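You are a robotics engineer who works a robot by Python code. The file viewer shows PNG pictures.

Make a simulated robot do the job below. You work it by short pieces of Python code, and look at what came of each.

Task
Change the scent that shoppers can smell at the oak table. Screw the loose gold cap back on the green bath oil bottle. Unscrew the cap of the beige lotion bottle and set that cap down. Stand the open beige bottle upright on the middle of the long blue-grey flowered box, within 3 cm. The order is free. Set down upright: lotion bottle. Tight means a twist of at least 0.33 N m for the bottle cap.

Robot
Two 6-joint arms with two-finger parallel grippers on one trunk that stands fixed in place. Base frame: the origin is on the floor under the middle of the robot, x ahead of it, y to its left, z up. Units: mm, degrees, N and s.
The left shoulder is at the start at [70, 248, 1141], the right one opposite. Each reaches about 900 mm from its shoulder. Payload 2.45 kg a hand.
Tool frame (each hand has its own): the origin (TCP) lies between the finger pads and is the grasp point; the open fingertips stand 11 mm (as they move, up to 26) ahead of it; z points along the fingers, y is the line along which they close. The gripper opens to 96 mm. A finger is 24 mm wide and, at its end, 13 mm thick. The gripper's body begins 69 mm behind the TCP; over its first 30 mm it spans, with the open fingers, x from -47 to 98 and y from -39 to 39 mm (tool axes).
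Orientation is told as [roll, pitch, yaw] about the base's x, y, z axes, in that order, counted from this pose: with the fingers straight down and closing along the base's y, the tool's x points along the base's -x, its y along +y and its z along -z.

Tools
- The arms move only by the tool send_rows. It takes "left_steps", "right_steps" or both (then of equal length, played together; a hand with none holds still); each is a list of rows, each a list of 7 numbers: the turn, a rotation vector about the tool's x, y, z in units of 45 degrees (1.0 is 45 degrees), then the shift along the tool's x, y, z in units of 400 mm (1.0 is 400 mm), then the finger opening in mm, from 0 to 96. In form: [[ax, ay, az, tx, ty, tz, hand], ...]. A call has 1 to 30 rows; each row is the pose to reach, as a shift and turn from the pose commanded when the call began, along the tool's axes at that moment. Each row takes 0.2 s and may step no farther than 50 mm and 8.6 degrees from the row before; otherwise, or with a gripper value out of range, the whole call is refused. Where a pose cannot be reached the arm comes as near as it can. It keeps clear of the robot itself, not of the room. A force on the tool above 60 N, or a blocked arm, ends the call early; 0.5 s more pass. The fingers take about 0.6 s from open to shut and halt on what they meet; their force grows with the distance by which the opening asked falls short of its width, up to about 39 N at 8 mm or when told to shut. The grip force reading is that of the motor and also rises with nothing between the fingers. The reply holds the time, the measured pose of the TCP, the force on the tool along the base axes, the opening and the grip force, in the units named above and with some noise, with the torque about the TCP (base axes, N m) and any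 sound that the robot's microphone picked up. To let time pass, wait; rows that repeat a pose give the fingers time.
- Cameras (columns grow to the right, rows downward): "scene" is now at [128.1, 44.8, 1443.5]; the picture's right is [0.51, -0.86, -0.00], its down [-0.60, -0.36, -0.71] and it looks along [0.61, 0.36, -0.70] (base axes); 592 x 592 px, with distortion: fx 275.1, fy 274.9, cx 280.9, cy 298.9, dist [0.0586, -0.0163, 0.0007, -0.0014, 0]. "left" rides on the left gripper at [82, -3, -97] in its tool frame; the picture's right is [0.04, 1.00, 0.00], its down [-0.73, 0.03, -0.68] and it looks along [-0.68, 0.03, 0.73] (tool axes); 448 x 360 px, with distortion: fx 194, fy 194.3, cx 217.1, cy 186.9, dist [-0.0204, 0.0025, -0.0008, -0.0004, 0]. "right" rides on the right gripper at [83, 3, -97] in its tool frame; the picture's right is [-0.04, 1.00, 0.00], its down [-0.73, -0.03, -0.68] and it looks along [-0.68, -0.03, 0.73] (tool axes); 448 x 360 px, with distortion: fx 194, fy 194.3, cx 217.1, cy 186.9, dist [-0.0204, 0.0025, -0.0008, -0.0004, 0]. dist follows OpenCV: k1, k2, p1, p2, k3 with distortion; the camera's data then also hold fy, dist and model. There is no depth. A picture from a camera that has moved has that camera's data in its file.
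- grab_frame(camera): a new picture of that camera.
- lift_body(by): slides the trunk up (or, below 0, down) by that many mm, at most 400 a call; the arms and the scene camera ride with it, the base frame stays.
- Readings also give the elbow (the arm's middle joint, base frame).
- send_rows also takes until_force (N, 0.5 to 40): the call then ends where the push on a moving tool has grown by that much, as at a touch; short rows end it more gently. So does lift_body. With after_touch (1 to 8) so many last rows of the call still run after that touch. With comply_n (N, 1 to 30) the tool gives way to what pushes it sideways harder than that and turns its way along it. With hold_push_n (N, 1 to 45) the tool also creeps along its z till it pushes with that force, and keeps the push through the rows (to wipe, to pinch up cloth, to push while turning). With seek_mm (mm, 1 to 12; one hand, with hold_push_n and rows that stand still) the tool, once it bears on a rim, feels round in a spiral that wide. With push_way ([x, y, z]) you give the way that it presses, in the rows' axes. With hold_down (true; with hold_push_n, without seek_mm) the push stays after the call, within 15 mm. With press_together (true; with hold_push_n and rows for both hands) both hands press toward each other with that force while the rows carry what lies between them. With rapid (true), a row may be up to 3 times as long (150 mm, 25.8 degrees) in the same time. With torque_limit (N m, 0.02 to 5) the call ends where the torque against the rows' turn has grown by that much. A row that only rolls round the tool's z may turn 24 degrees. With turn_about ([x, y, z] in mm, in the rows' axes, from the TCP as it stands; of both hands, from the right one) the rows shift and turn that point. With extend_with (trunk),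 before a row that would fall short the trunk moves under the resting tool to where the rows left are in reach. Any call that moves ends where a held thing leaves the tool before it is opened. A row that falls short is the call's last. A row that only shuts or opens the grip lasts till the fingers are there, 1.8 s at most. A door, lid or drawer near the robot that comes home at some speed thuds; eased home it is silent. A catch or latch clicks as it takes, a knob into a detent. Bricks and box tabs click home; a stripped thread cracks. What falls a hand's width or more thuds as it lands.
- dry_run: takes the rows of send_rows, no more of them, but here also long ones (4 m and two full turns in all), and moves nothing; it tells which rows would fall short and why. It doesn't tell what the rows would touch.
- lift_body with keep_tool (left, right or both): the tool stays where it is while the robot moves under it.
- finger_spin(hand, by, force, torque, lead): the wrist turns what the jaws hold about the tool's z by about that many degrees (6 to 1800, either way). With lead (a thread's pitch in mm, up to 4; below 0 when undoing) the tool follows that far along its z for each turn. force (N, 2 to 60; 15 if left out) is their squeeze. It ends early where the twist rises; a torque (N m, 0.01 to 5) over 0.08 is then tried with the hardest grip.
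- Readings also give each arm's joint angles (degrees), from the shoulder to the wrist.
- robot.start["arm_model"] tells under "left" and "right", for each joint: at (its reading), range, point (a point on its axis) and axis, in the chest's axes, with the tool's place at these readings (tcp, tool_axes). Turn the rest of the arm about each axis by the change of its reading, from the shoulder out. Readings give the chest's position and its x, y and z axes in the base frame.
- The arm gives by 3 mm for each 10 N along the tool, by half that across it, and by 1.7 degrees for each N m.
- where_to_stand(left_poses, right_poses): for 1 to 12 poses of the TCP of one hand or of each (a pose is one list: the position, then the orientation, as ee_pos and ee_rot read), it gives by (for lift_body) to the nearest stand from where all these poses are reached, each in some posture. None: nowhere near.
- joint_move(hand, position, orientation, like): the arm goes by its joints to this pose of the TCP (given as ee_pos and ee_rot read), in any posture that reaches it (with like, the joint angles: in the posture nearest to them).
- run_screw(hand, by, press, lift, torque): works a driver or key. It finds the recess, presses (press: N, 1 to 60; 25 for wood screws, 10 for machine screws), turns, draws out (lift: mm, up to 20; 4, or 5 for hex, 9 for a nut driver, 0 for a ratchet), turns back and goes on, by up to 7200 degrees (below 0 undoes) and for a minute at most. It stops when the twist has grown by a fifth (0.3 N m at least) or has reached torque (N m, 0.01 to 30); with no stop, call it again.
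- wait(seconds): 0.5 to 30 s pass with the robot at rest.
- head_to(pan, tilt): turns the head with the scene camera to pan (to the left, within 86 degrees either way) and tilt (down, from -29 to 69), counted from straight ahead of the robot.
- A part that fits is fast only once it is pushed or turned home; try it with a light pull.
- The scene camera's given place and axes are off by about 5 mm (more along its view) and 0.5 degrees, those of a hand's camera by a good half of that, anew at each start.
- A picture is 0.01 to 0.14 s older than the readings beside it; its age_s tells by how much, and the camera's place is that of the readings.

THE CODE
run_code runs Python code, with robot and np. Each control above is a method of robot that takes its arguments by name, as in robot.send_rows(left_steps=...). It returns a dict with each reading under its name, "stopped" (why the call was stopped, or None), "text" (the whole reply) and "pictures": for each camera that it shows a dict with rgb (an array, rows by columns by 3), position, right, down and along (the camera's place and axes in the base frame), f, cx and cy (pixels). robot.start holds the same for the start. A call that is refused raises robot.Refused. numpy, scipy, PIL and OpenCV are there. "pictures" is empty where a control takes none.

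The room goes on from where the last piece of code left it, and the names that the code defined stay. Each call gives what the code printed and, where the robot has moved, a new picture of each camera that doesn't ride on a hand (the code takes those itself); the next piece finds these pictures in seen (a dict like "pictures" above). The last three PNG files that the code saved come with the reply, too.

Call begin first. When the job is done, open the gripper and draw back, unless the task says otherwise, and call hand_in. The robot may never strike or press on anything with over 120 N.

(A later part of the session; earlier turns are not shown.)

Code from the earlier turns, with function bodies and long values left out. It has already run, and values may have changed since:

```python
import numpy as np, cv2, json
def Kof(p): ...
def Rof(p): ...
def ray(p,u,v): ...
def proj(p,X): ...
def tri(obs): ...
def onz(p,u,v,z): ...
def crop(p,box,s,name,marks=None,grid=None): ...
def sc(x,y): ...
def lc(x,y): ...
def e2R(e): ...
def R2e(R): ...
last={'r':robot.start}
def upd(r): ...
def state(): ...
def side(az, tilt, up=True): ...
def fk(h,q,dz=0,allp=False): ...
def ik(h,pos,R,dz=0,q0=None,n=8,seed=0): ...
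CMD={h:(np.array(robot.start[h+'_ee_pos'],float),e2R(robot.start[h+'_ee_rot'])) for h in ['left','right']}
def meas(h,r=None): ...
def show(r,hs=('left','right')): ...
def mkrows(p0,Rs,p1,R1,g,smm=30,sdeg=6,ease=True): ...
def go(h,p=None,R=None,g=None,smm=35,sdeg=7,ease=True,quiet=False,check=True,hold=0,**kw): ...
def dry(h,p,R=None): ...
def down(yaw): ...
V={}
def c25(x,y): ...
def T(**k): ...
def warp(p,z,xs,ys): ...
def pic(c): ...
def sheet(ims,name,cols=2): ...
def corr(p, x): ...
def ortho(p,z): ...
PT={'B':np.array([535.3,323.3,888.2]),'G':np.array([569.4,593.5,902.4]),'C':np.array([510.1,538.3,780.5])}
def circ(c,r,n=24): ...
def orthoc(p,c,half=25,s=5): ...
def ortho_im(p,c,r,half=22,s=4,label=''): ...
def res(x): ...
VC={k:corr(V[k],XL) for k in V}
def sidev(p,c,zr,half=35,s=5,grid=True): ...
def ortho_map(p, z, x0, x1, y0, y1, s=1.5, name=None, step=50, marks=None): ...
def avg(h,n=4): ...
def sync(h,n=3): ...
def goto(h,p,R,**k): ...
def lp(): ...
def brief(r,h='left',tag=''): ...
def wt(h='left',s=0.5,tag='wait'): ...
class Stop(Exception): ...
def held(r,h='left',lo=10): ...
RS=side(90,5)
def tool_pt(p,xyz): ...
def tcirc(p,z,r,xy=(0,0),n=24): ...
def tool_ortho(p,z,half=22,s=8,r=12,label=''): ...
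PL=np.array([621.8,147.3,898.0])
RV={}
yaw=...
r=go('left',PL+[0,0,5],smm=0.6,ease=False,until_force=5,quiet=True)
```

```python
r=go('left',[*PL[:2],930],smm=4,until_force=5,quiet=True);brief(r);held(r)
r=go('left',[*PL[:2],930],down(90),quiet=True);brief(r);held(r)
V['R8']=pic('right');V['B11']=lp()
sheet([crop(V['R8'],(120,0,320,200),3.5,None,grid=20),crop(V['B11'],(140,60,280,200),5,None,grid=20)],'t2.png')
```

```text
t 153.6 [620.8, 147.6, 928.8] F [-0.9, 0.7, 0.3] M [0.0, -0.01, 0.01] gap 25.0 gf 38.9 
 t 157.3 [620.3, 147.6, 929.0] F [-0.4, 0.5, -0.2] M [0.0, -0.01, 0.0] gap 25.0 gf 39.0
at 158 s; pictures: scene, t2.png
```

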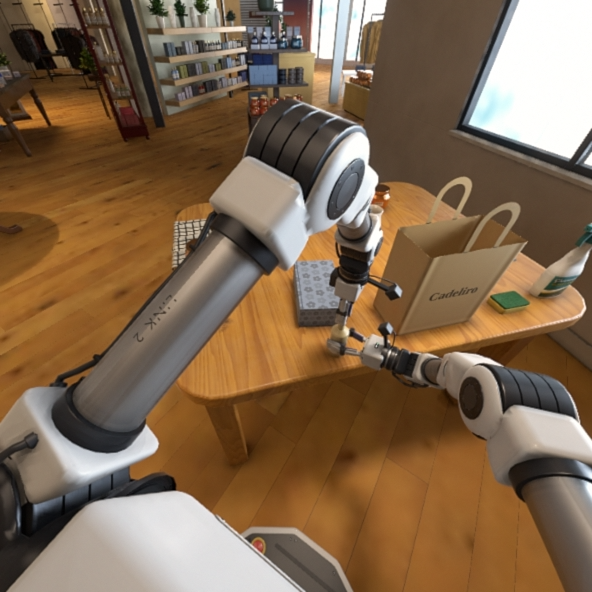

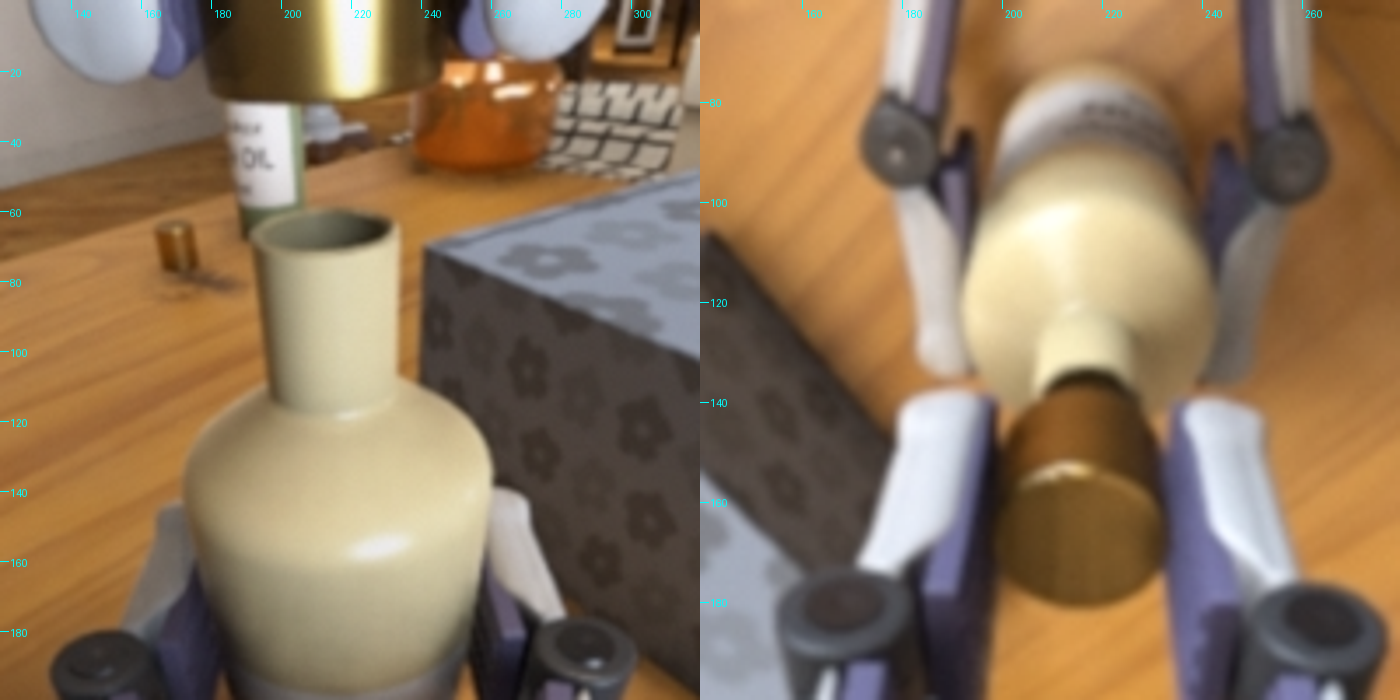

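```python
CB=np.array([465,365.])
dry('left',[*CB,900],down(0))
r=go('left',[560,230,930],down(45),smm=25,quiet=True);brief(r);held(r)
r=go('left',[*CB,850],down(0),smm=25,quiet=True);brief(r);held(r)
r=go('left',[*CB,800],down(0),smm=15,quiet=True,until_force=4);brief(r);held(r)
r=go('left',[*CB,783],down(0),smm=1,ease=False,quiet=True,until_force=2.5);brief(r)
wt()
V['C1']=lp()
crop(V['C1'],(100,40,340,240),4,'t1.png',grid=20)
```

```text
every row is in reach
 t 160.9 [559.5, 231.2, 927.6] F [0.6, 0.5, -0.7] M [-0.03, -0.02, 0.0] gap 25.0 gf 38.8 
 t 164.1 [465.0, 365.7, 847.1] F [0.0, -0.3, -0.7] M [0.01, -0.03, 0.01] gap 25.0 gf 39.3 
 t 166.5 [465.3, 363.7, 796.5] F [1.0, -0.3, 0.1] M [0.0, -0.01, -0.02] gap 25.0 gf 38.2 
t 169.3 stopped: stopped in row 11 (left hand): the force on the tool changed by as much as was asked; the commanded pose now lies on the row's line, as far along as the tool got
  left [466.2, 365.3, 789.4] [0.1, 0.0, -0.2] F [-0.5, 0.6, 1.3] M [-0.01, 0.01, -0.01] gap 25.0 gf 38.9 q [122.1, 24.2, 0.0, 113.4, -64.7, -14.0, 43.0]
  # left joints allow a turn about the tool's z of: [210.0, -130.0]
  # stopped in row 11 (left hand): the force on the tool changed by as much as was asked; the commanded pose now lies on the row's line, as far along as the tool got
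 t 169.3 [466.2, 365.3, 789.4] F [-0.5, 0.6, 1.3] M [-0.01, 0.01, -0.01] gap 25.0 gf 38.9 stopped in row 11 (left hand): the force on the tool changed by as much as was asked; the commanded pose now lies on the row's line, as far along as the tool got
wait t 169.8 [465.6, 365.3, 789.1] F [0.0, 0.2, 0.3] M [-0.07, 0.01, 0.0] gap 25.0 gf 38.6
at 170 s; pictures: scene, t1.png
```

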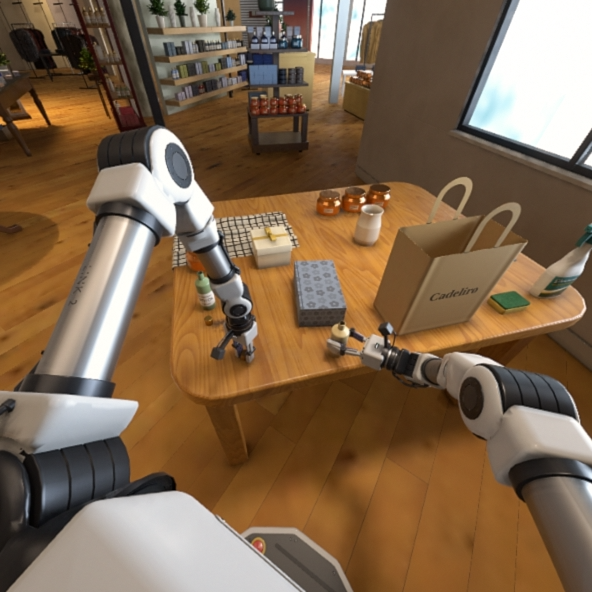

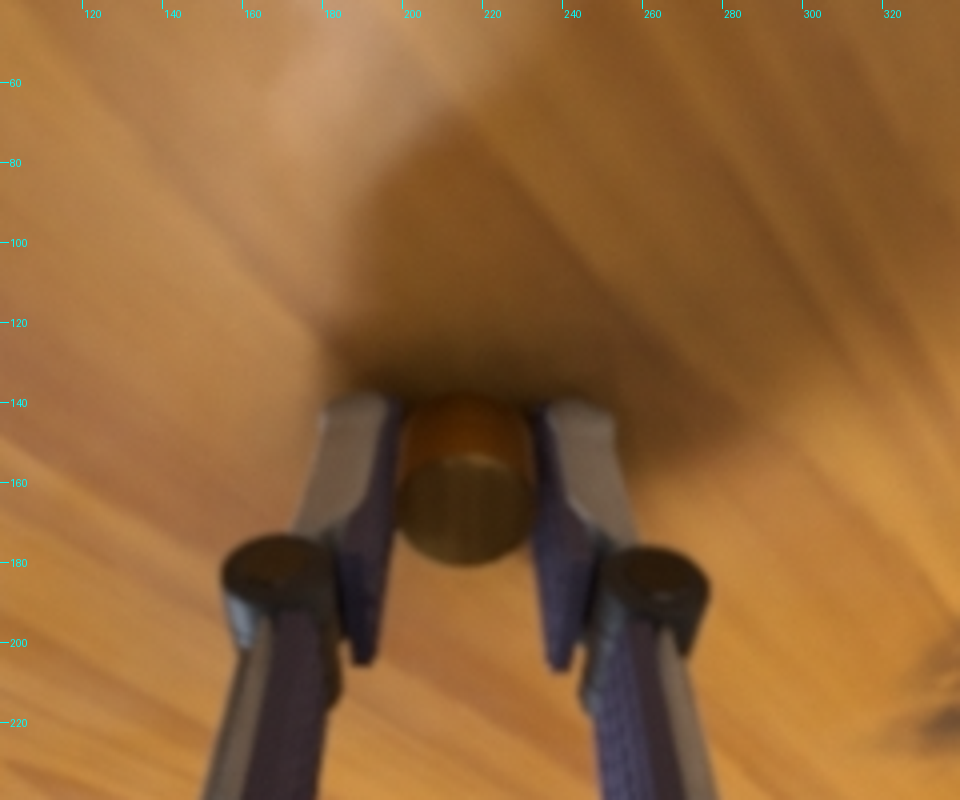

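```python
r=go('left',g=45,hold=2,quiet=True);brief(r)
r=go('left',[*CB,880],down(0),quiet=True)
V['C2']=lp()
r=go('left',[600,300,1000],down(0),g=96,quiet=True)
dry('left',[790,290,1030],down(0))
r=go('left',[780,290,1030],down(0),quiet=True);brief(r);V['X1']=lp()
r=go('left',[800,330,1030],down(30),quiet=True);brief(r);V['X2']=lp()
crop(V['C2'],(100,0,340,200),3,'t1.png',grid=20)
sheet([ortho_map(V[k],845,600,960,130,470,2) for k in ['X1','X2']],'t2.png')
```

```text
t 171.2 [465.2, 365.8, 789.3] F [-0.7, 0.0, 0.1] M [0.01, 0.0, 0.02] gap 45.4 gf 0.1 
left hand would fall short: row 4 (row 4: the arm is stretched; short by 33.0 mm and 0.0 degrees; no clear posture reaches the last pose from here; it does with the tool turned by [0.0, -30.0, 0.0] degrees about the base axes; with extend_with the robot looks for a place from which the rows are in reach)
 t 177.2 [757.6, 292.1, 1026.3] F [-0.6, -0.8, -0.1] M [0.02, -0.01, 0.02] gap 95.9 gf 0.2 
 t 178.8 [759.3, 296.0, 1026.8] F [-0.5, 0.2, -0.9] M [0.02, 0.0, 0.0] gap 95.9 gf 0.0
at 179 s; pictures: scene, t1.png, t2.png
```

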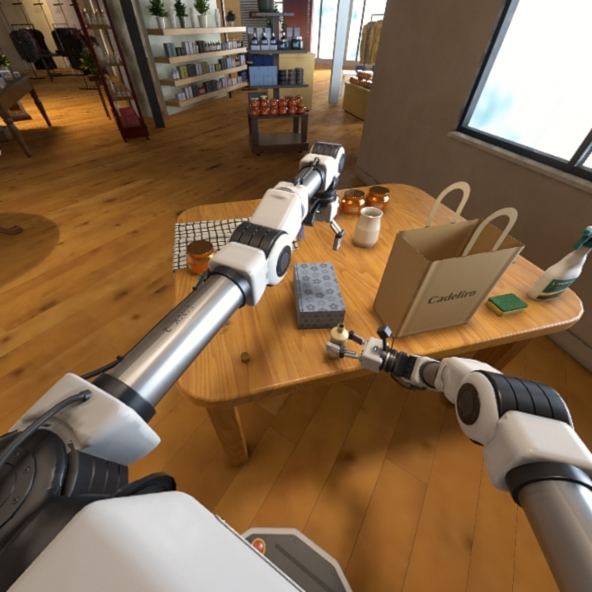

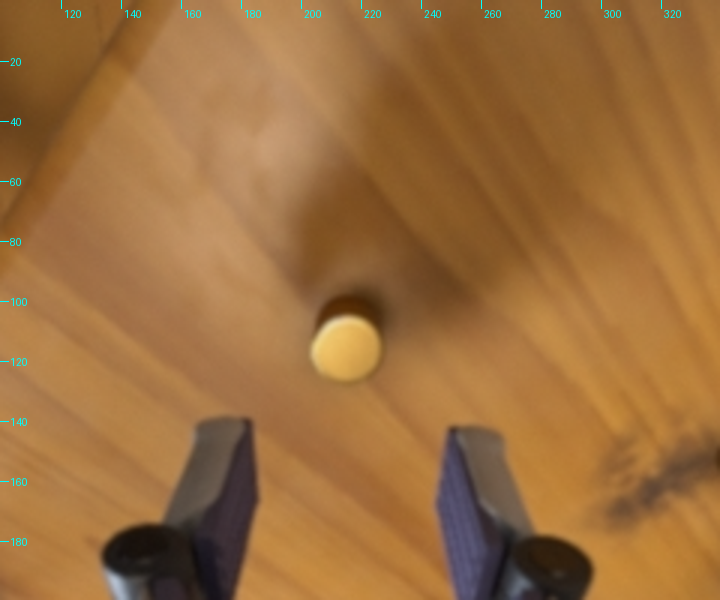

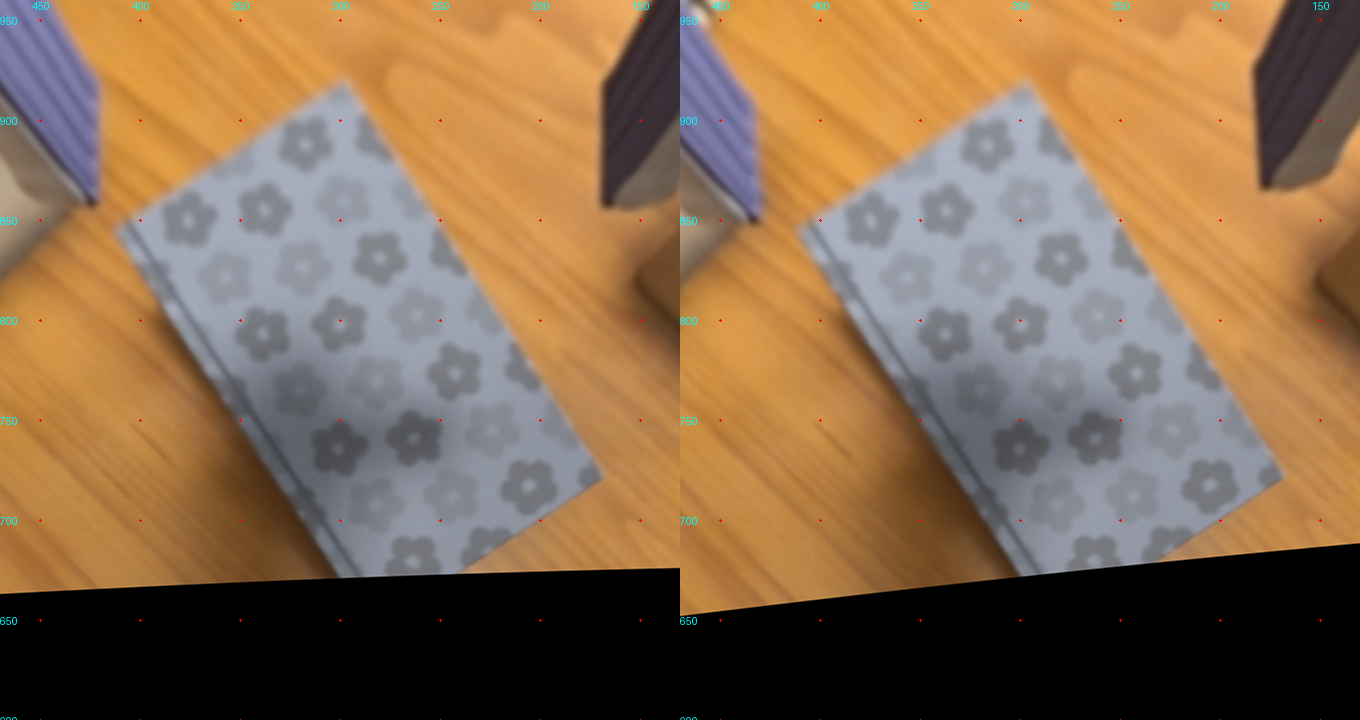

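```python
show(last['r']);print(last['r']['chest position'],last['r']['trunk travel left (down, up)'])
print(repr(robot.wait(seconds=0.5)['text']))
CMD['left']=meas('left')
r=go('left',[680,290,1020],down(0))
sync('left',1)
print(last['r']['chest position']);show(last['r'],('right',))
def tilted(az,t): return side(az,90-t,up=False)
print(R2e(tilted(0,30)))
for t in [25,35,45]:
    for P in [[620,147,835],[620,147,940],[783,290,940],[783,290,920],[560,147,920]]:
        e,q=ik('left',np.array(P,float),tilted(0,t),0,q0=[125,-13,0,84,11,-40,0],n=1)[0];print(t,P,e,q.tolist())
```

```text
t 179.3 stopped: None
  left [757.8, 298.1, 1025.2] [-0.2, -0.2, 3.9] F [-0.4, 0.1, 0.0] M [-0.02, -0.02, 0.02] gap 95.9 gf 0.0 q [98.3, 4.0, 0.0, 2.6, -0.4, -95.1, -0.2]
  right [619.3, 144.4, 824.0] [-1.8, 85.2, -91.9] F [0.5, -1.0, -0.1] M [-0.01, 0.03, 0.01] gap 46.6 gf 39.0 q [83.4, -17.9, 0.0, 48.3, 100.8, -74.2, 34.2]
[6.7, 1.5, 1151.9] [-629.0, 211.0]
'time_s: 179.8\nleft_ee_pos: [757.7, 298.1, 1025.4]\nleft_ee_rot: [-0.2, -0.2, 3.9]\nleft_ft_force: [0.1, 0.1, 1.0]\nleft_mean force: [-0.34, -0.16, 0.05]\nleft_moment: [0.0, -0.03, -0.03]\nleft_finger_gap: 95.9\nleft_gripper_force: 0.1\nleft_joint angles: [98.4, 4.0, 0.0, 2.9, -0.4, -95.0, -0.2]\nleft_elbow: [446.8, 274.3, 1175.1]\nright_ee_pos: [619.4, 144.3, 824.3]\nright_ee_rot: [-1.5, 85.2, -91.7]\nright_ft_force: [-0.2, -0.8, -0.8]\nright_mean force: [-0.12, -0.01, -0.1]\nright_moment: [0.0, 0.01, 0.01]\nright_finger_gap: 46.6\nright_gripper_force: 39.1\nright_joint angles: [83.5, -17.9, 0.0, 48.3, 100.9, -74.2, 34.2]\nright_elbow: [422.0, -131.6, 1082.4]\ntrunk travel left (down, up): [-636.0, 204.0]\nchest position: [6.6, 1.4, 1151.8]\nchest axes: [[1.0, 0.0, -0.0054], [0.0, 1.0, -0.0011], [0.0054, 0.0011, 1.0]]\nhead pan, tilt: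 [30.6, 44.2]'
t 180.2 stopped: None
  left [757.6, 298.1, 1025.5] [-0.2, -0.2, 3.9] F [0.6, -0.3, -1.1] M [0.0, 0.01, -0.02] gap 95.9 gf 0.1 q [98.4, 4.0, 0.0, 2.9, -0.4, -95.0, -0.2]
  # left hand out of reach, approached as far as the arm can: row 1 (row 1: joint 3 at its end (1 is at the shoulder); short by 11.0 mm and 1.0 degrees)
  # left joints allow a turn about the tool's z of: [170.0, -170.0]
sync left d [76.9  6.8  5.6] [-0.19 -0.21  3.9 ] sd [0. 0. 0.]
[6.6, 1.5, 1151.8]
t 180.7 stopped: None
  right [619.4, 144.4, 824.3] [-1.5, 85.2, -91.4] F [0.0, 0.1, -0.8] M [-0.02, 0.0, 0.0] gap 46.6 gf 38.8 q [83.5, -18.0, 0.0, 48.4, 100.9, -74.2, 34.2]
[  0. -30.   0.]
25 [620, 147, 835] 0.0 [121.5, -17.0, 0.0, 100.8, -22.4, 5.0, 39.2]
25 [620, 147, 940] 0.0 [135.7, -18.0, 0.0, 104.1, 48.3, -8.4, -31.1]
25 [783, 290, 940] 0.0 [115.8, 4.2, 0.0, 59.9, -0.1, -31.0, -4.1]
25 [783, 290, 920] 0.0 [113.9, 4.2, 0.0, 59.6, 0.2, -29.3, -4.4]
25 [560, 147, 920] 0.0 [138.3, -22.7, 0.0, 116.8, 119.9, -10.1, -99.3]
35 [620, 147, 835] 0.0 [120.8, -18.7, 0.0, 106.5, 3.8, 20.4, 15.1]
35 [620, 147, 940] 0.0 [136.2, -20.2, 0.0, 110.8, -20.6, 11.0, 40.1]
35 [783, 290, 940] 0.0 [118.9, 4.7, 0.0, 70.9, 2.2, -13.0, -6.8]
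35 [783, 290, 920] 0.0 [116.8, 4.6, 0.0, 70.5, 3.4, -11.4, -7.9]
35 [560, 147, 920] 7.4 [137.4, -23.0, 0.0, 122.5, -17.0, 22.0, 38.3]
45 [620, 147, 835] 0.0 [118.6, -20.1, 0.0, 110.4, 9.4, 36.2, 11.7]
45 [620, 147, 940] 0.0 [135.0, -22.4, 0.0, 116.0, -0.0, 26.0, 22.4]
45 [783, 290, 940] 0.0 [120.0, 5.1, 0.0, 79.0, -18.4, 4.2, 13.5]
45 [783, 290, 920] 0.0 [117.7, 5.0, 0.0, 78.3, -15.1, 5.8, 10.2]
45 [560, 147, 920] 13.5 [134.7, -23.0, 0.0, 127.1, -4.2, 38.0, 26.3]
at 181 s; pictures: scene
```

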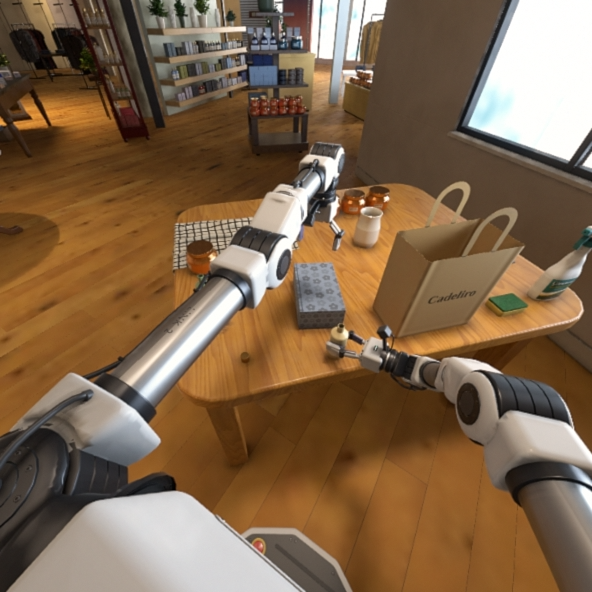

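```python
_go=go
def go(h,*a,**k):
    r=_go(h,*a,**k)
    if 'out of reach' in r['text'] or 'short by' in r['text']:
        CMD[h]=meas(h,r);print([l for l in r['text'].split('\n') if 'short' in l or 'reach' in l]);raise Stop('fell short')
    return r
e,q=ik('left',np.array([690,290,1030.]),down(0),11,q0=[125,4,0,70,0,-60,0],n=1)[0];print(e,q)
r=upd(robot.joint_move(hand='left',position=[690,290,1030],orientation=[0,0,0],like=[float(x) for x in q]));show(r)
CMD['left']=meas('left');print(r['chest position'])
```

```text
0.0 [124.9   4.2   0.   59.9  -2.7 -64.9  -2.4]
t 182.6 stopped: None
  left [690.4, 290.3, 1030.4] [0.0, -0.2, 0.1] F [-0.4, -0.6, -0.4] M [-0.04, -0.02, 0.01] gap 95.9 gf 0.1 q [126.4, 4.3, 0.0, 62.1, -2.8, -63.9, -2.2]
  right [619.2, 144.4, 824.4] [-1.5, 85.2, -91.6] F [0.0, 0.3, 1.0] M [0.02, 0.0, -0.01] gap 46.6 gf 38.7 q [83.7, -18.0, 0.0, 48.5, 100.9, -74.2, 34.2]
[6.3, 1.4, 1150.8]
at 183 s; pictures: scene
```

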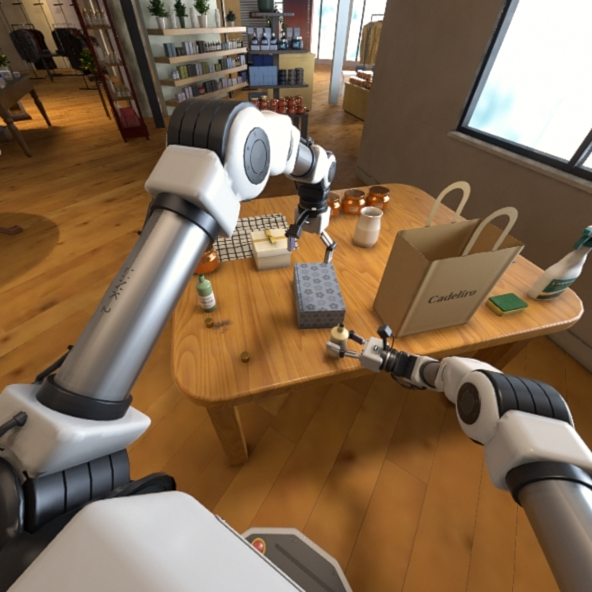

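```python
V['X3']=lp()
for t in [10,14]:
    q=[125,-13,0,84,11,-40,0]
    for P in [[620,147,960],[620,147,845],[620,147,960],[700,220,960],[783,290,960],[783,290,930],[783,290,1010],[740,290,1030]]:
        e,q=ik('left',np.array(P,float),tilted(0,t),10,q0=q,n=1)[0];print(t,P,e,q.tolist())
xs=np.arange(730,820,1.);ys=np.arange(255,330,1.)
for z in range(838,856,2):
    Wd={k:warp(p,z,xs,ys) for k,p in [('1',V['X1']),('3',V['X3']),('c',VC['c']),('B6',V['B6'])]}
    print(z,[round(np.corrcoef(Wd['1'].ravel(),Wd[k].ravel())[0,1],3) for k in ['3','c','B6']])
sheet([ortho_map(V[k],845,600,960,130,470,2) for k in ['X3']],'t2.png',1)
```

```text
10 [620, 147, 960] 0.0 [133.3, -14.9, 0.0, 91.9, 15.7, -31.4, -0.9]
10 [620, 147, 845] 0.0 [119.5, -14.4, 0.0, 89.4, 13.9, -20.1, 0.4]
10 [620, 147, 960] 0.0 [133.3, -14.9, 0.0, 91.9, 15.7, -31.4, -0.9]
10 [700, 220, 960] 0.0 [123.4, -3.3, 0.0, 71.5, 1.9, -41.9, 1.5]
10 [783, 290, 960] 0.0 [105.3, 3.6, 0.0, 31.3, -0.4, -64.0, -3.4]
10 [783, 290, 930] 0.0 [102.7, 3.6, 0.0, 31.2, -0.2, -61.5, -3.5]
10 [783, 290, 1010] 0.0 [108.3, 3.6, 0.0, 28.5, -0.5, -69.7, -3.3]
10 [740, 290, 1030] 0.0 [121.9, 4.1, 0.0, 54.1, -1.8, -57.8, -2.8]
14 [620, 147, 960] 0.0 [134.6, -15.6, 0.0, 95.4, 18.7, -25.4, -3.4]
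14 [620, 147, 845] 0.0 [120.3, -15.1, 0.0, 92.7, 18.0, -13.7, -3.0]
14 [620, 147, 960] 0.0 [134.6, -15.6, 0.0, 95.4, 18.7, -25.4, -3.4]
14 [700, 220, 960] 0.0 [125.1, -3.4, 0.0, 76.0, 2.1, -35.1, 1.4]
14 [783, 290, 960] 0.0 [109.8, 3.8, 0.0, 41.8, -0.5, -54.0, -3.5]
14 [783, 290, 930] 0.0 [107.1, 3.8, 0.0, 41.6, -0.3, -51.5, -3.6]
14 [783, 290, 1010] 0.0 [113.4, 3.7, 0.0, 40.1, -0.7, -59.2, -3.3]
14 [740, 290, 1030] 0.0 [124.5, 4.2, 0.0, 60.1, -1.9, -50.4, -2.7]
838 [np.float64(0.941), np.float64(0.639), np.float64(0.238)]
840 [np.float64(0.959), np.float64(0.828), np.float64(0.542)]
842 [np.float64(0.964), np.float64(0.923), np.float64(0.813)]
844 [np.float64(0.954), np.float64(0.892), np.float64(0.896)]
846 [np.float64(0.93), np.float64(0.737), np.float64(0.718)]
848 [np.float64(0.894), np.float64(0.502), np.float64(0.376)]
850 [np.float64(0.846), np.float64(0.243), np.float64(0.045)]
852 [np.float64(0.787), np.float64(0.022), np.float64(-0.155)]
854 [np.float64(0.72), np.float64(-0.123), np.float64(-0.217)]
at 183 s; pictures: scene, t2.png
```

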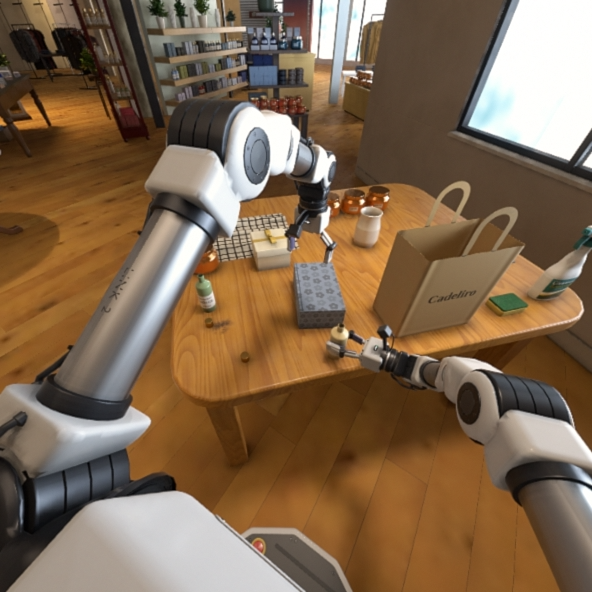

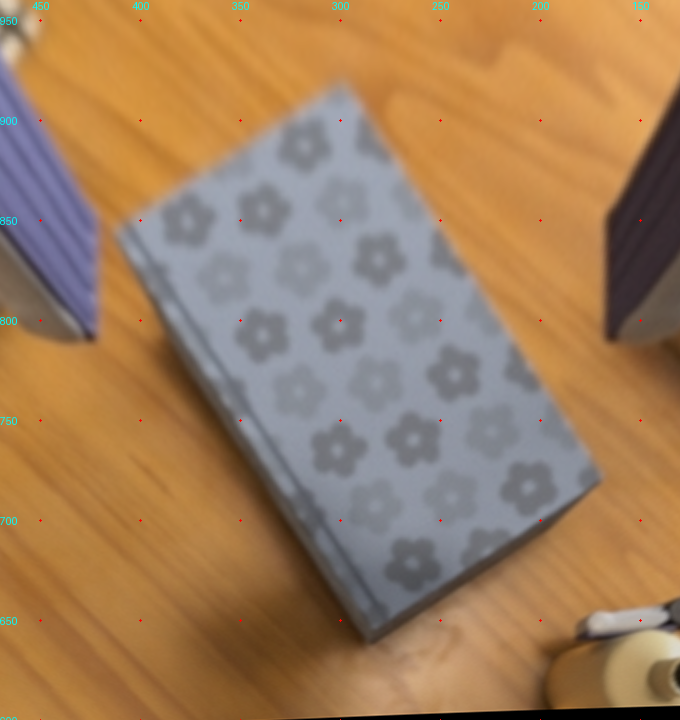

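```python
r=go('right',g=60,hold=1,quiet=True);r=go('right',g=85,quiet=True);brief(r,'right')
r=go('right',[619.5,30,830],RS,smm=20,quiet=True);brief(r,'right')
V['R9']=pic('right')
RT=tilted(0,14)
r=go('left',[620,147,970],RT,g=70,quiet=True);sync('left',1)
r=go('left',[620,147,925],RT,until_force=5)
p=lp();V['B12']=p
BW=np.array([620.5,147.5,886])
a=crop(p,(120,40,320,240),3.5,None,marks=np.r_[proj(p,circ(BW,9)),proj(p,circ([*BW[:2],852],23.5)),proj(p,circ([*BW[:2],760],23.5))],grid=20)
b=crop(V['R9'],(120,0,320,200),3.5,None,grid=20)
sheet([a,b],'t1.png')
```

```text
t 184.6 [618.9, 144.2, 824.1] F [0.2, -0.6, 0.1] M [-0.02, -0.01, 0.02] gap 84.5 gf 0.3 
 t 186.8 [618.0, 30.0, 830.3] F [0.2, -0.1, 0.3] M [-0.01, 0.02, -0.02] gap 84.5 gf 0.0 
sync left d [-1.7 -0.7  1.7] [ 0.   0.4 -0.1] sd [0. 0. 0.]
t 192.9 stopped: None
  left [622.0, 147.3, 922.5] [-0.1, -14.3, 0.2] F [-0.8, 0.5, 0.0] M [0.0, 0.01, -0.01] gap 69.9 gf 0.1 q [131.0, -15.7, 0.0, 96.2, 20.4, -20.5, -5.1]
  # left joints allow a turn about the tool's z of: [170.0, -170.0]
at 193 s; pictures: scene, t1.png
```

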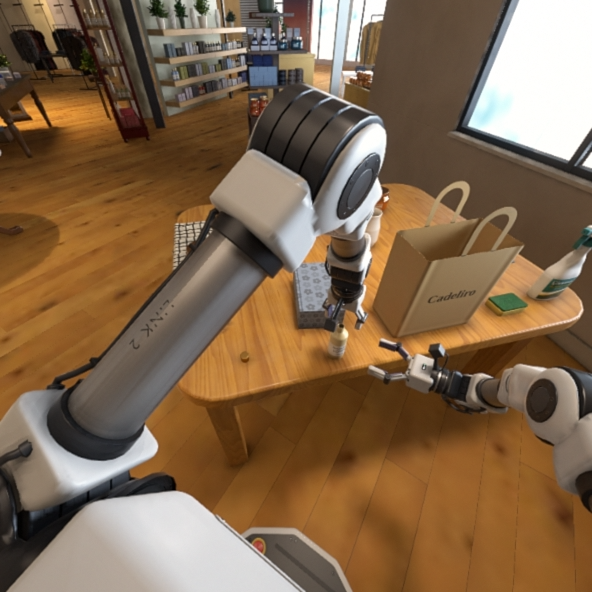

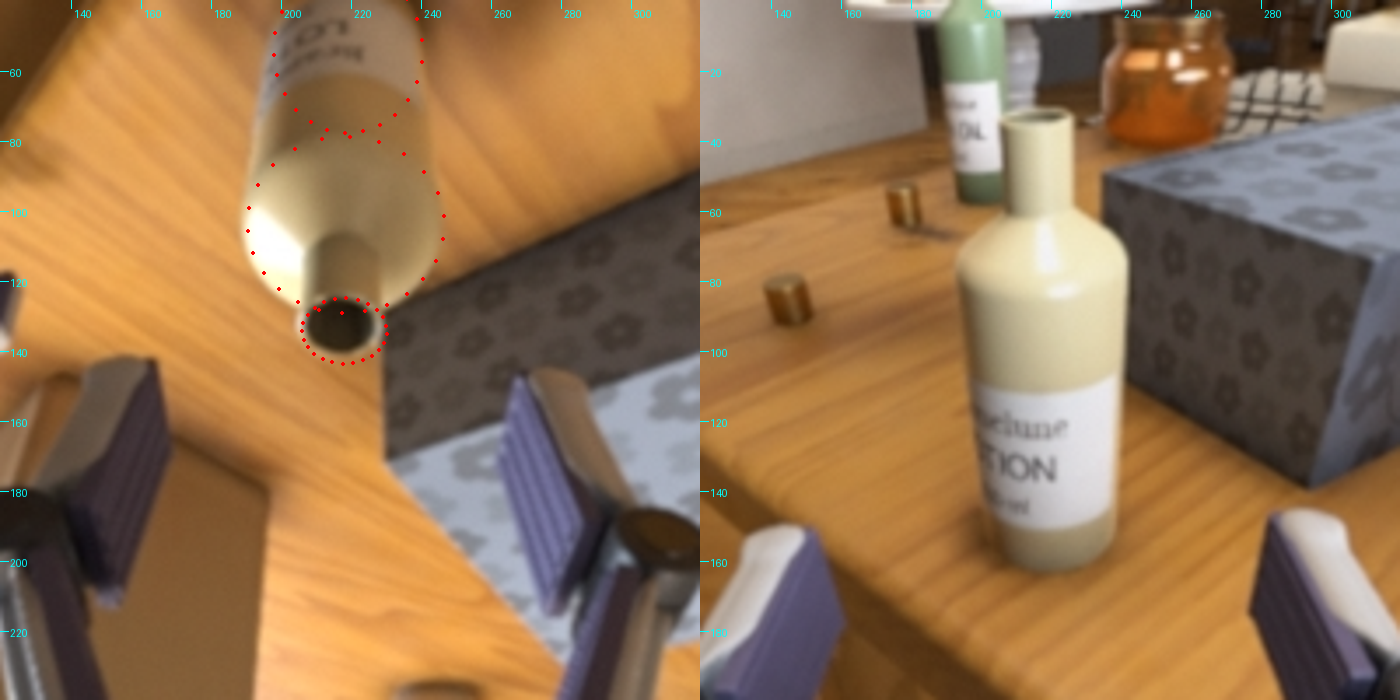

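```python
r=go('left',[617,147.2,844],RT,smm=15,until_force=4,quiet=True);brief(r)
V['B13']=lp()
r=go('left',g=52,hold=1,quiet=True);brief(r)
r=go('left',g=0,hold=1,quiet=True);brief(r);r=wt()
ZG=r['left_ee_pos'][2];PG=meas('left')
V['B14']=lp()
r=go('left',[617,147.2,849],smm=1.5,quiet=True);brief(r);held(r);r=wt();held(r)
r=go('left',[617,147.2,856],smm=3,quiet=True);brief(r);held(r);r=wt();held(r)
V['B15']=lp();V['R10']=pic('right')
sheet([crop(V['B14'],(120,70,320,270),3.5,None,grid=20),crop(V['R10'],(120,0,320,200),3.5,None,grid=20)],'t1.png')
```

```text
t 197.2 [619.6, 147.6, 842.8] F [-0.2, 0.8, 0.2] M [0.02, 0.01, -0.01] gap 69.9 gf 0.0 
 t 198.5 [619.6, 147.9, 842.9] F [0.4, -0.9, -0.2] M [-0.01, 0.03, 0.03] gap 52.1 gf 0.0 
 t 199.5 [619.2, 147.5, 843.1] F [0.6, 0.2, 0.9] M [0.0, -0.05, 0.01] gap 46.3 gf 38.4 
wait t 200.1 [619.2, 147.5, 843.1] F [0.7, 0.2, -0.5] M [-0.03, -0.06, 0.02] gap 46.3 gf 38.8 
 t 201.8 [618.7, 147.7, 847.6] F [-0.5, -0.2, -2.4] M [0.0, -0.03, -0.01] gap 46.3 gf 38.5 
wait t 202.3 [618.9, 147.6, 847.6] F [-1.2, -0.7, -2.0] M [0.0, -0.02, 0.0] gap 46.3 gf 38.4 
 t 203.5 [618.1, 148.4, 854.3] F [0.1, 0.5, -1.9] M [-0.02, 0.01, -0.01] gap 46.3 gf 39.1 
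wait t 204.0 [618.1, 148.4, 854.2] F [0.5, 0.2, -2.1] M [-0.03, -0.02, 0.01] gap 46.3 gf 39.2
at 205 s; pictures: scene, t1.png
```

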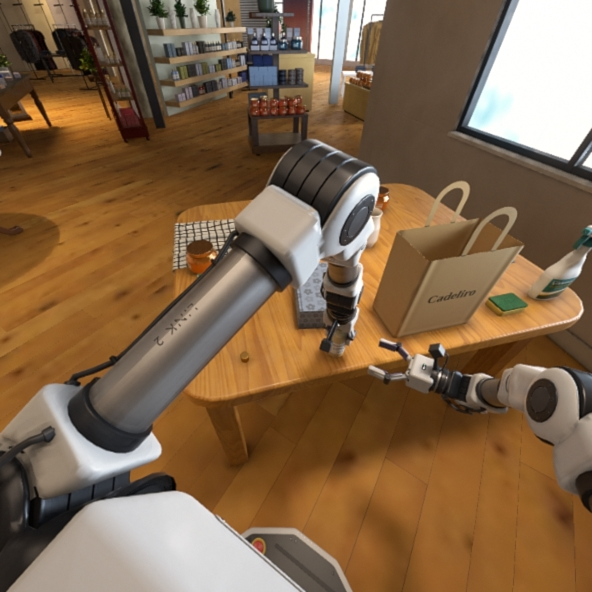

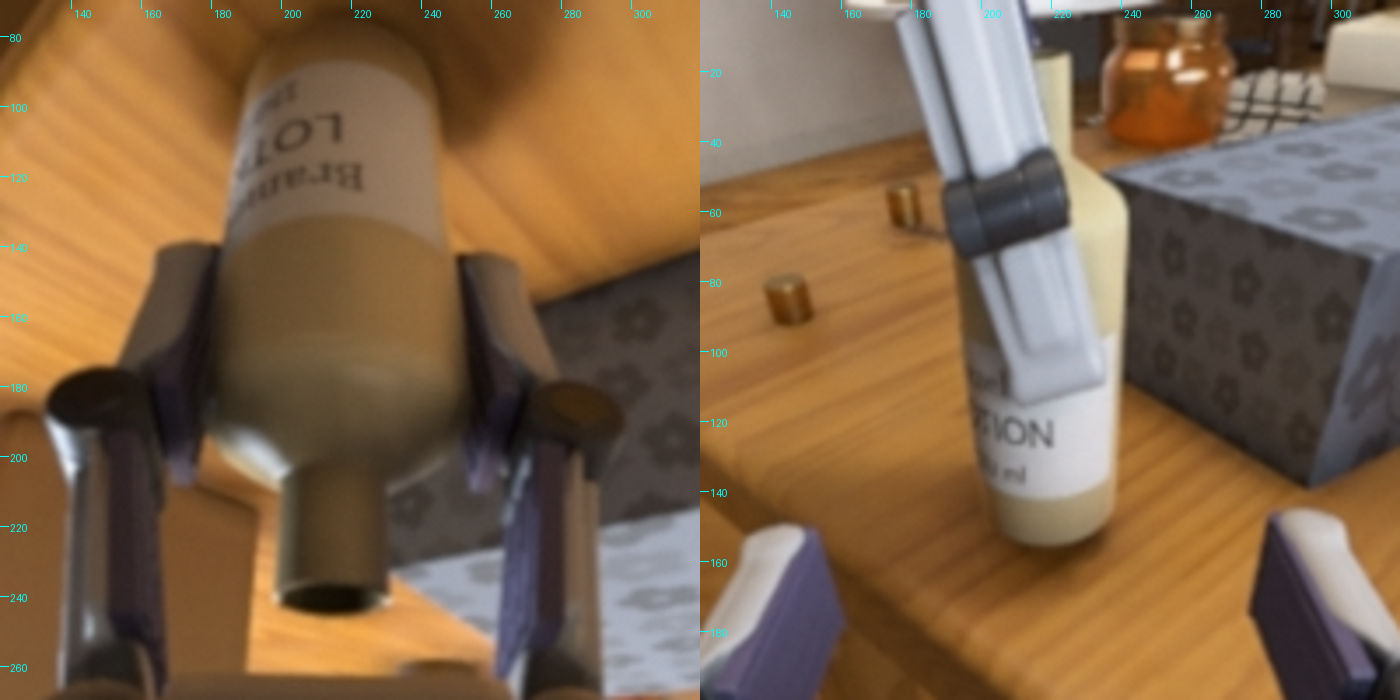

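```python
try:
    r=go('left',[617,150,950],smm=12,quiet=True);brief(r);held(r)
    dry('left',[781,290.5,950])
    r=go('left',[781,290.5,950],smm=16,quiet=True);brief(r);held(r)
    V['B16']=lp()
    sync('left',1)
    r=go('left',[782,290.5,936],smm=5,until_force=3,quiet=True);brief(r);held(r)
    r=go('left',[782,290.5,920],smm=1,ease=False,until_force=2.5,quiet=True);brief(r)
    wt()
except Stop as e: print('STOP',e)
V['B17']=lp()
sheet([crop(V[k],(100,20,340,260),3,None,grid=20) for k in ['B16','B17']],'t1.png')
```

```text
t 207.7 [618.5, 151.7, 948.5] F [-0.3, 0.2, -2.1] M [-0.05, 0.03, -0.03] gap 46.3 gf 38.8 
every row is in reach
 t 212.8 [781.8, 291.0, 947.7] F [0.6, -0.6, -1.1] M [0.0, 0.02, 0.01] gap 46.3 gf 38.5 
sync left d [ 0.8  0.5 -2.2] [ 0.  -0.2  0. ] sd [0. 0. 0.]
 t 215.0 [781.7, 289.3, 935.5] F [0.1, -0.7, -2.1] M [0.0, -0.03, -0.02] gap 46.3 gf 38.7 
t 217.9 stopped: stopped in row 12 (left hand): the force on the tool changed by as much as was asked; the commanded pose now lies on the row's line, as far along as the tool got
  left [782.7, 288.8, 927.7] [0.0, -14.2, 0.0] F [0.3, 0.5, -1.0] M [0.01, -0.02, 0.04] gap 46.3 gf 39.0 q [109.2, 3.8, 0.0, 45.9, -0.6, -48.8, -3.4]
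  # left joints allow a turn about the tool's z of: [170.0, -170.0]
  # stopped in row 12 (left hand): the force on the tool changed by as much as was asked; the commanded pose now lies on the row's line, as far along as the tool got
 t 217.9 [782.7, 288.8, 927.7] F [0.3, 0.5, -1.0] M [0.01, -0.02, 0.04] gap 46.3 gf 39.0 stopped in row 12 (left hand): the force on the tool changed by as much as was asked; the commanded pose now lies on the row's line, as far along as the tool got
wait t 218.5 [782.7, 288.7, 927.8] F [-0.3, 0.6, -0.7] M [-0.04, -0.03, -0.02] gap 46.3 gf 39.0
at 219 s; pictures: scene, t1.png
```

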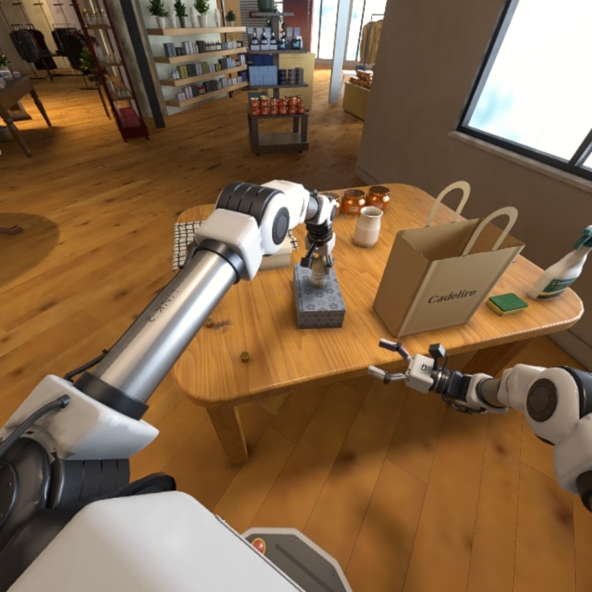

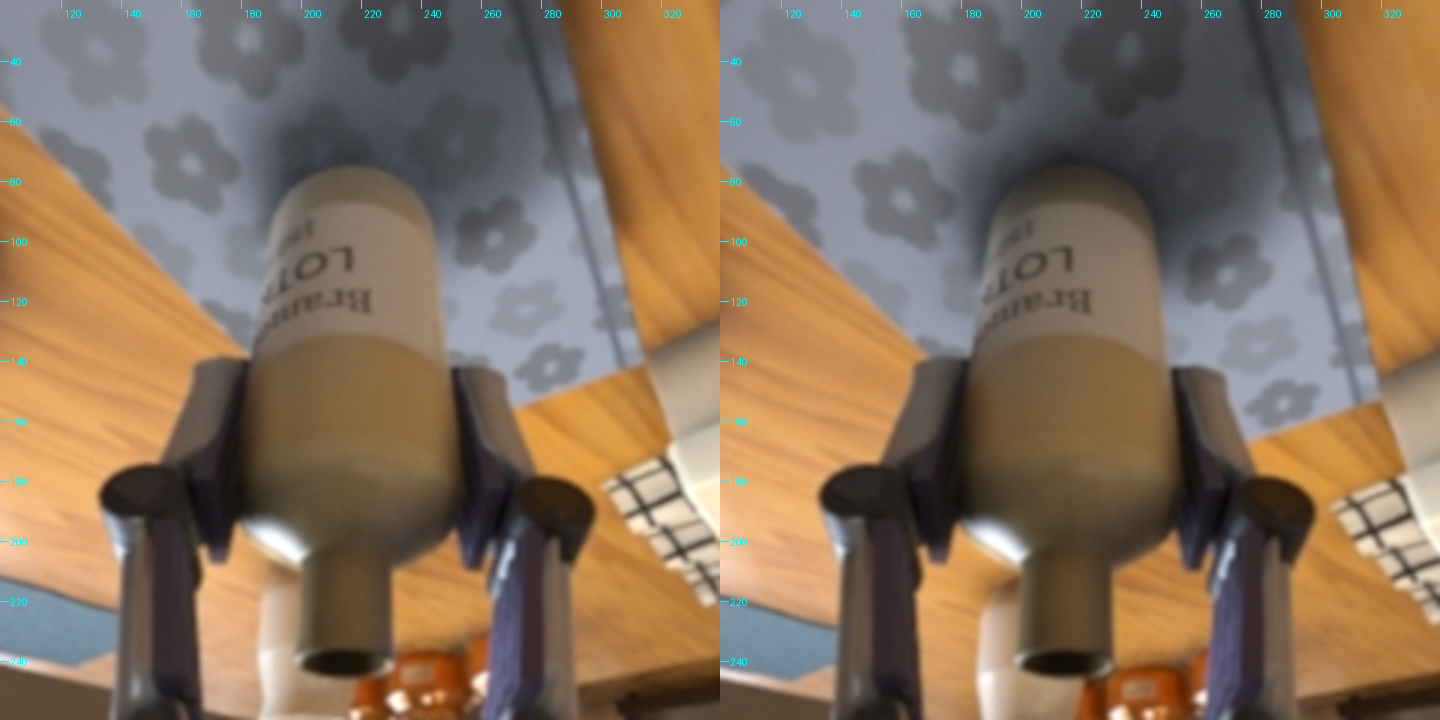

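```python
p0=CMD['left'][0].copy()
r=go('left',p0+[0,0,-0.6],quiet=True,hold=1);brief(r)
r=go('left',g=52,hold=2,quiet=True);brief(r)
r=go('left',g=75,hold=1,quiet=True);brief(r)
r=go('left',p0+[-20,0,90],smm=18,quiet=True,until_force=4);brief(r)
r=go('left',[720,290,1040],RT,g=96,quiet=True);brief(r)
p=lp();V['B18']=p
BX=np.array([783,290.5,845])
crop(p,(80,20,380,260),3.5,'t1.png',marks=np.r_[proj(p,circ(BX,23.5)),proj(p,circ(BX+[0,0,126],9)),proj(p,[[845,413,845],[921,297,845],[721,168,845],[645,284,845]])],grid=20)
```

```text
t 219.4 [782.6, 289.1, 927.7] F [-0.2, 0.4, -0.2] M [-0.08, -0.01, 0.01] gap 46.3 gf 38.4 
 t 220.4 [781.8, 290.5, 926.1] F [0.2, -0.3, 0.1] M [-0.02, -0.01, 0.02] gap 52.0 gf 0.1 
 t 221.2 [782.1, 290.1, 925.9] F [-0.1, 0.1, -0.4] M [0.01, 0.0, -0.02] gap 75.2 gf 0.1 
 t 225.5 [762.2, 290.0, 1018.0] F [1.1, -0.3, -1.3] M [-0.02, -0.01, -0.02] gap 75.2 gf 0.0 
 t 226.5 [719.1, 290.4, 1038.5] F [-0.5, -0.8, 0.7] M [0.01, 0.0, -0.03] gap 96.1 gf 0.0
at 227 s; pictures: scene, t1.png
```

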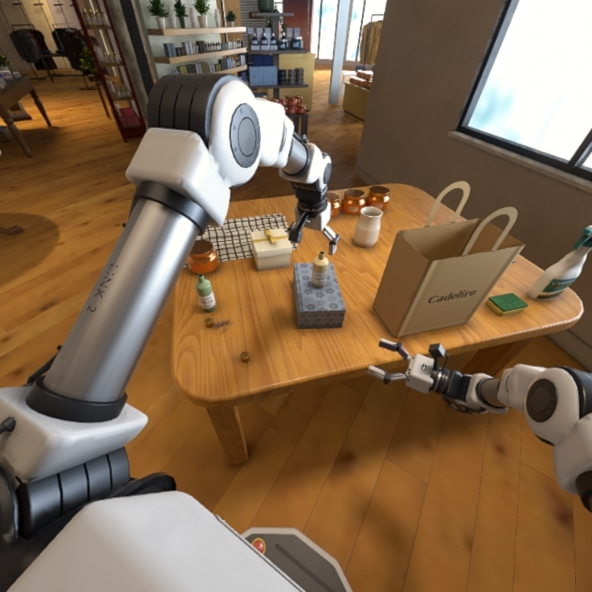

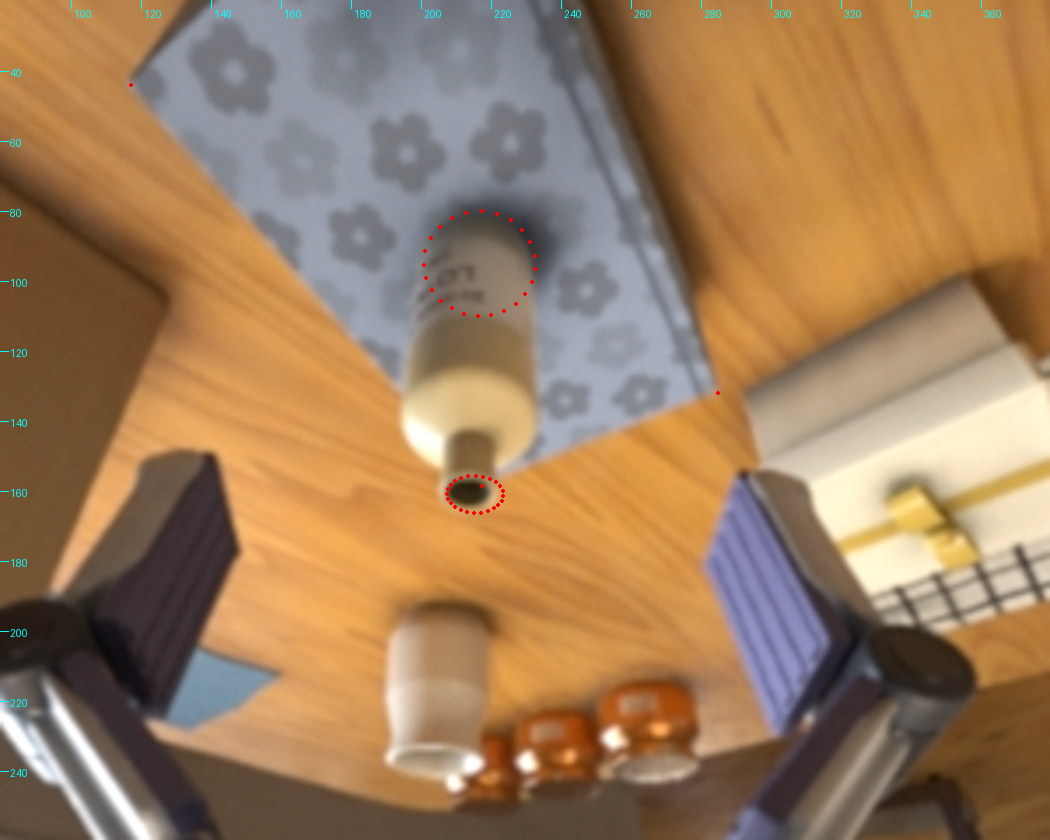

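```python
r=go('left',[600,400,1030],down(0),quiet=True)
dry('left',[572,594,950],down(0))
r=go('left',[572,594,990],down(0),g=70,quiet=True);sync('left',1)
r=go('left',[572,594,945],down(0),until_force=5)
p=lp();V['G1']=p
G0=PT['G'].copy();print(G0)
crop(p,(60,0,400,260),3.2,'t1.png',marks=np.r_[proj(p,circ(G0,9)),proj(p,circ([*G0[:2],866],24)),proj(p,circ([*G0[:2],760],24))],grid=20)
```

```text
every row is in reach
sync left d [-1.4  3.3  1.6] [ 0.   0.  -0.1] sd [0. 0. 0.]
t 234.1 stopped: None
  left [572.1, 593.2, 943.7] [0.0, 0.0, -0.1] F [0.9, -0.1, -0.7] M [0.03, -0.01, -0.03] gap 70.3 gf 0.0 q [128.8, 41.4, 0.0, 68.3, -29.8, -56.5, -17.1]
  # left joints allow a turn about the tool's z of: [150.0, -190.0]
[571.74042835 593.67284956 905.52666935]
at 235 s; pictures: scene, t1.png
```

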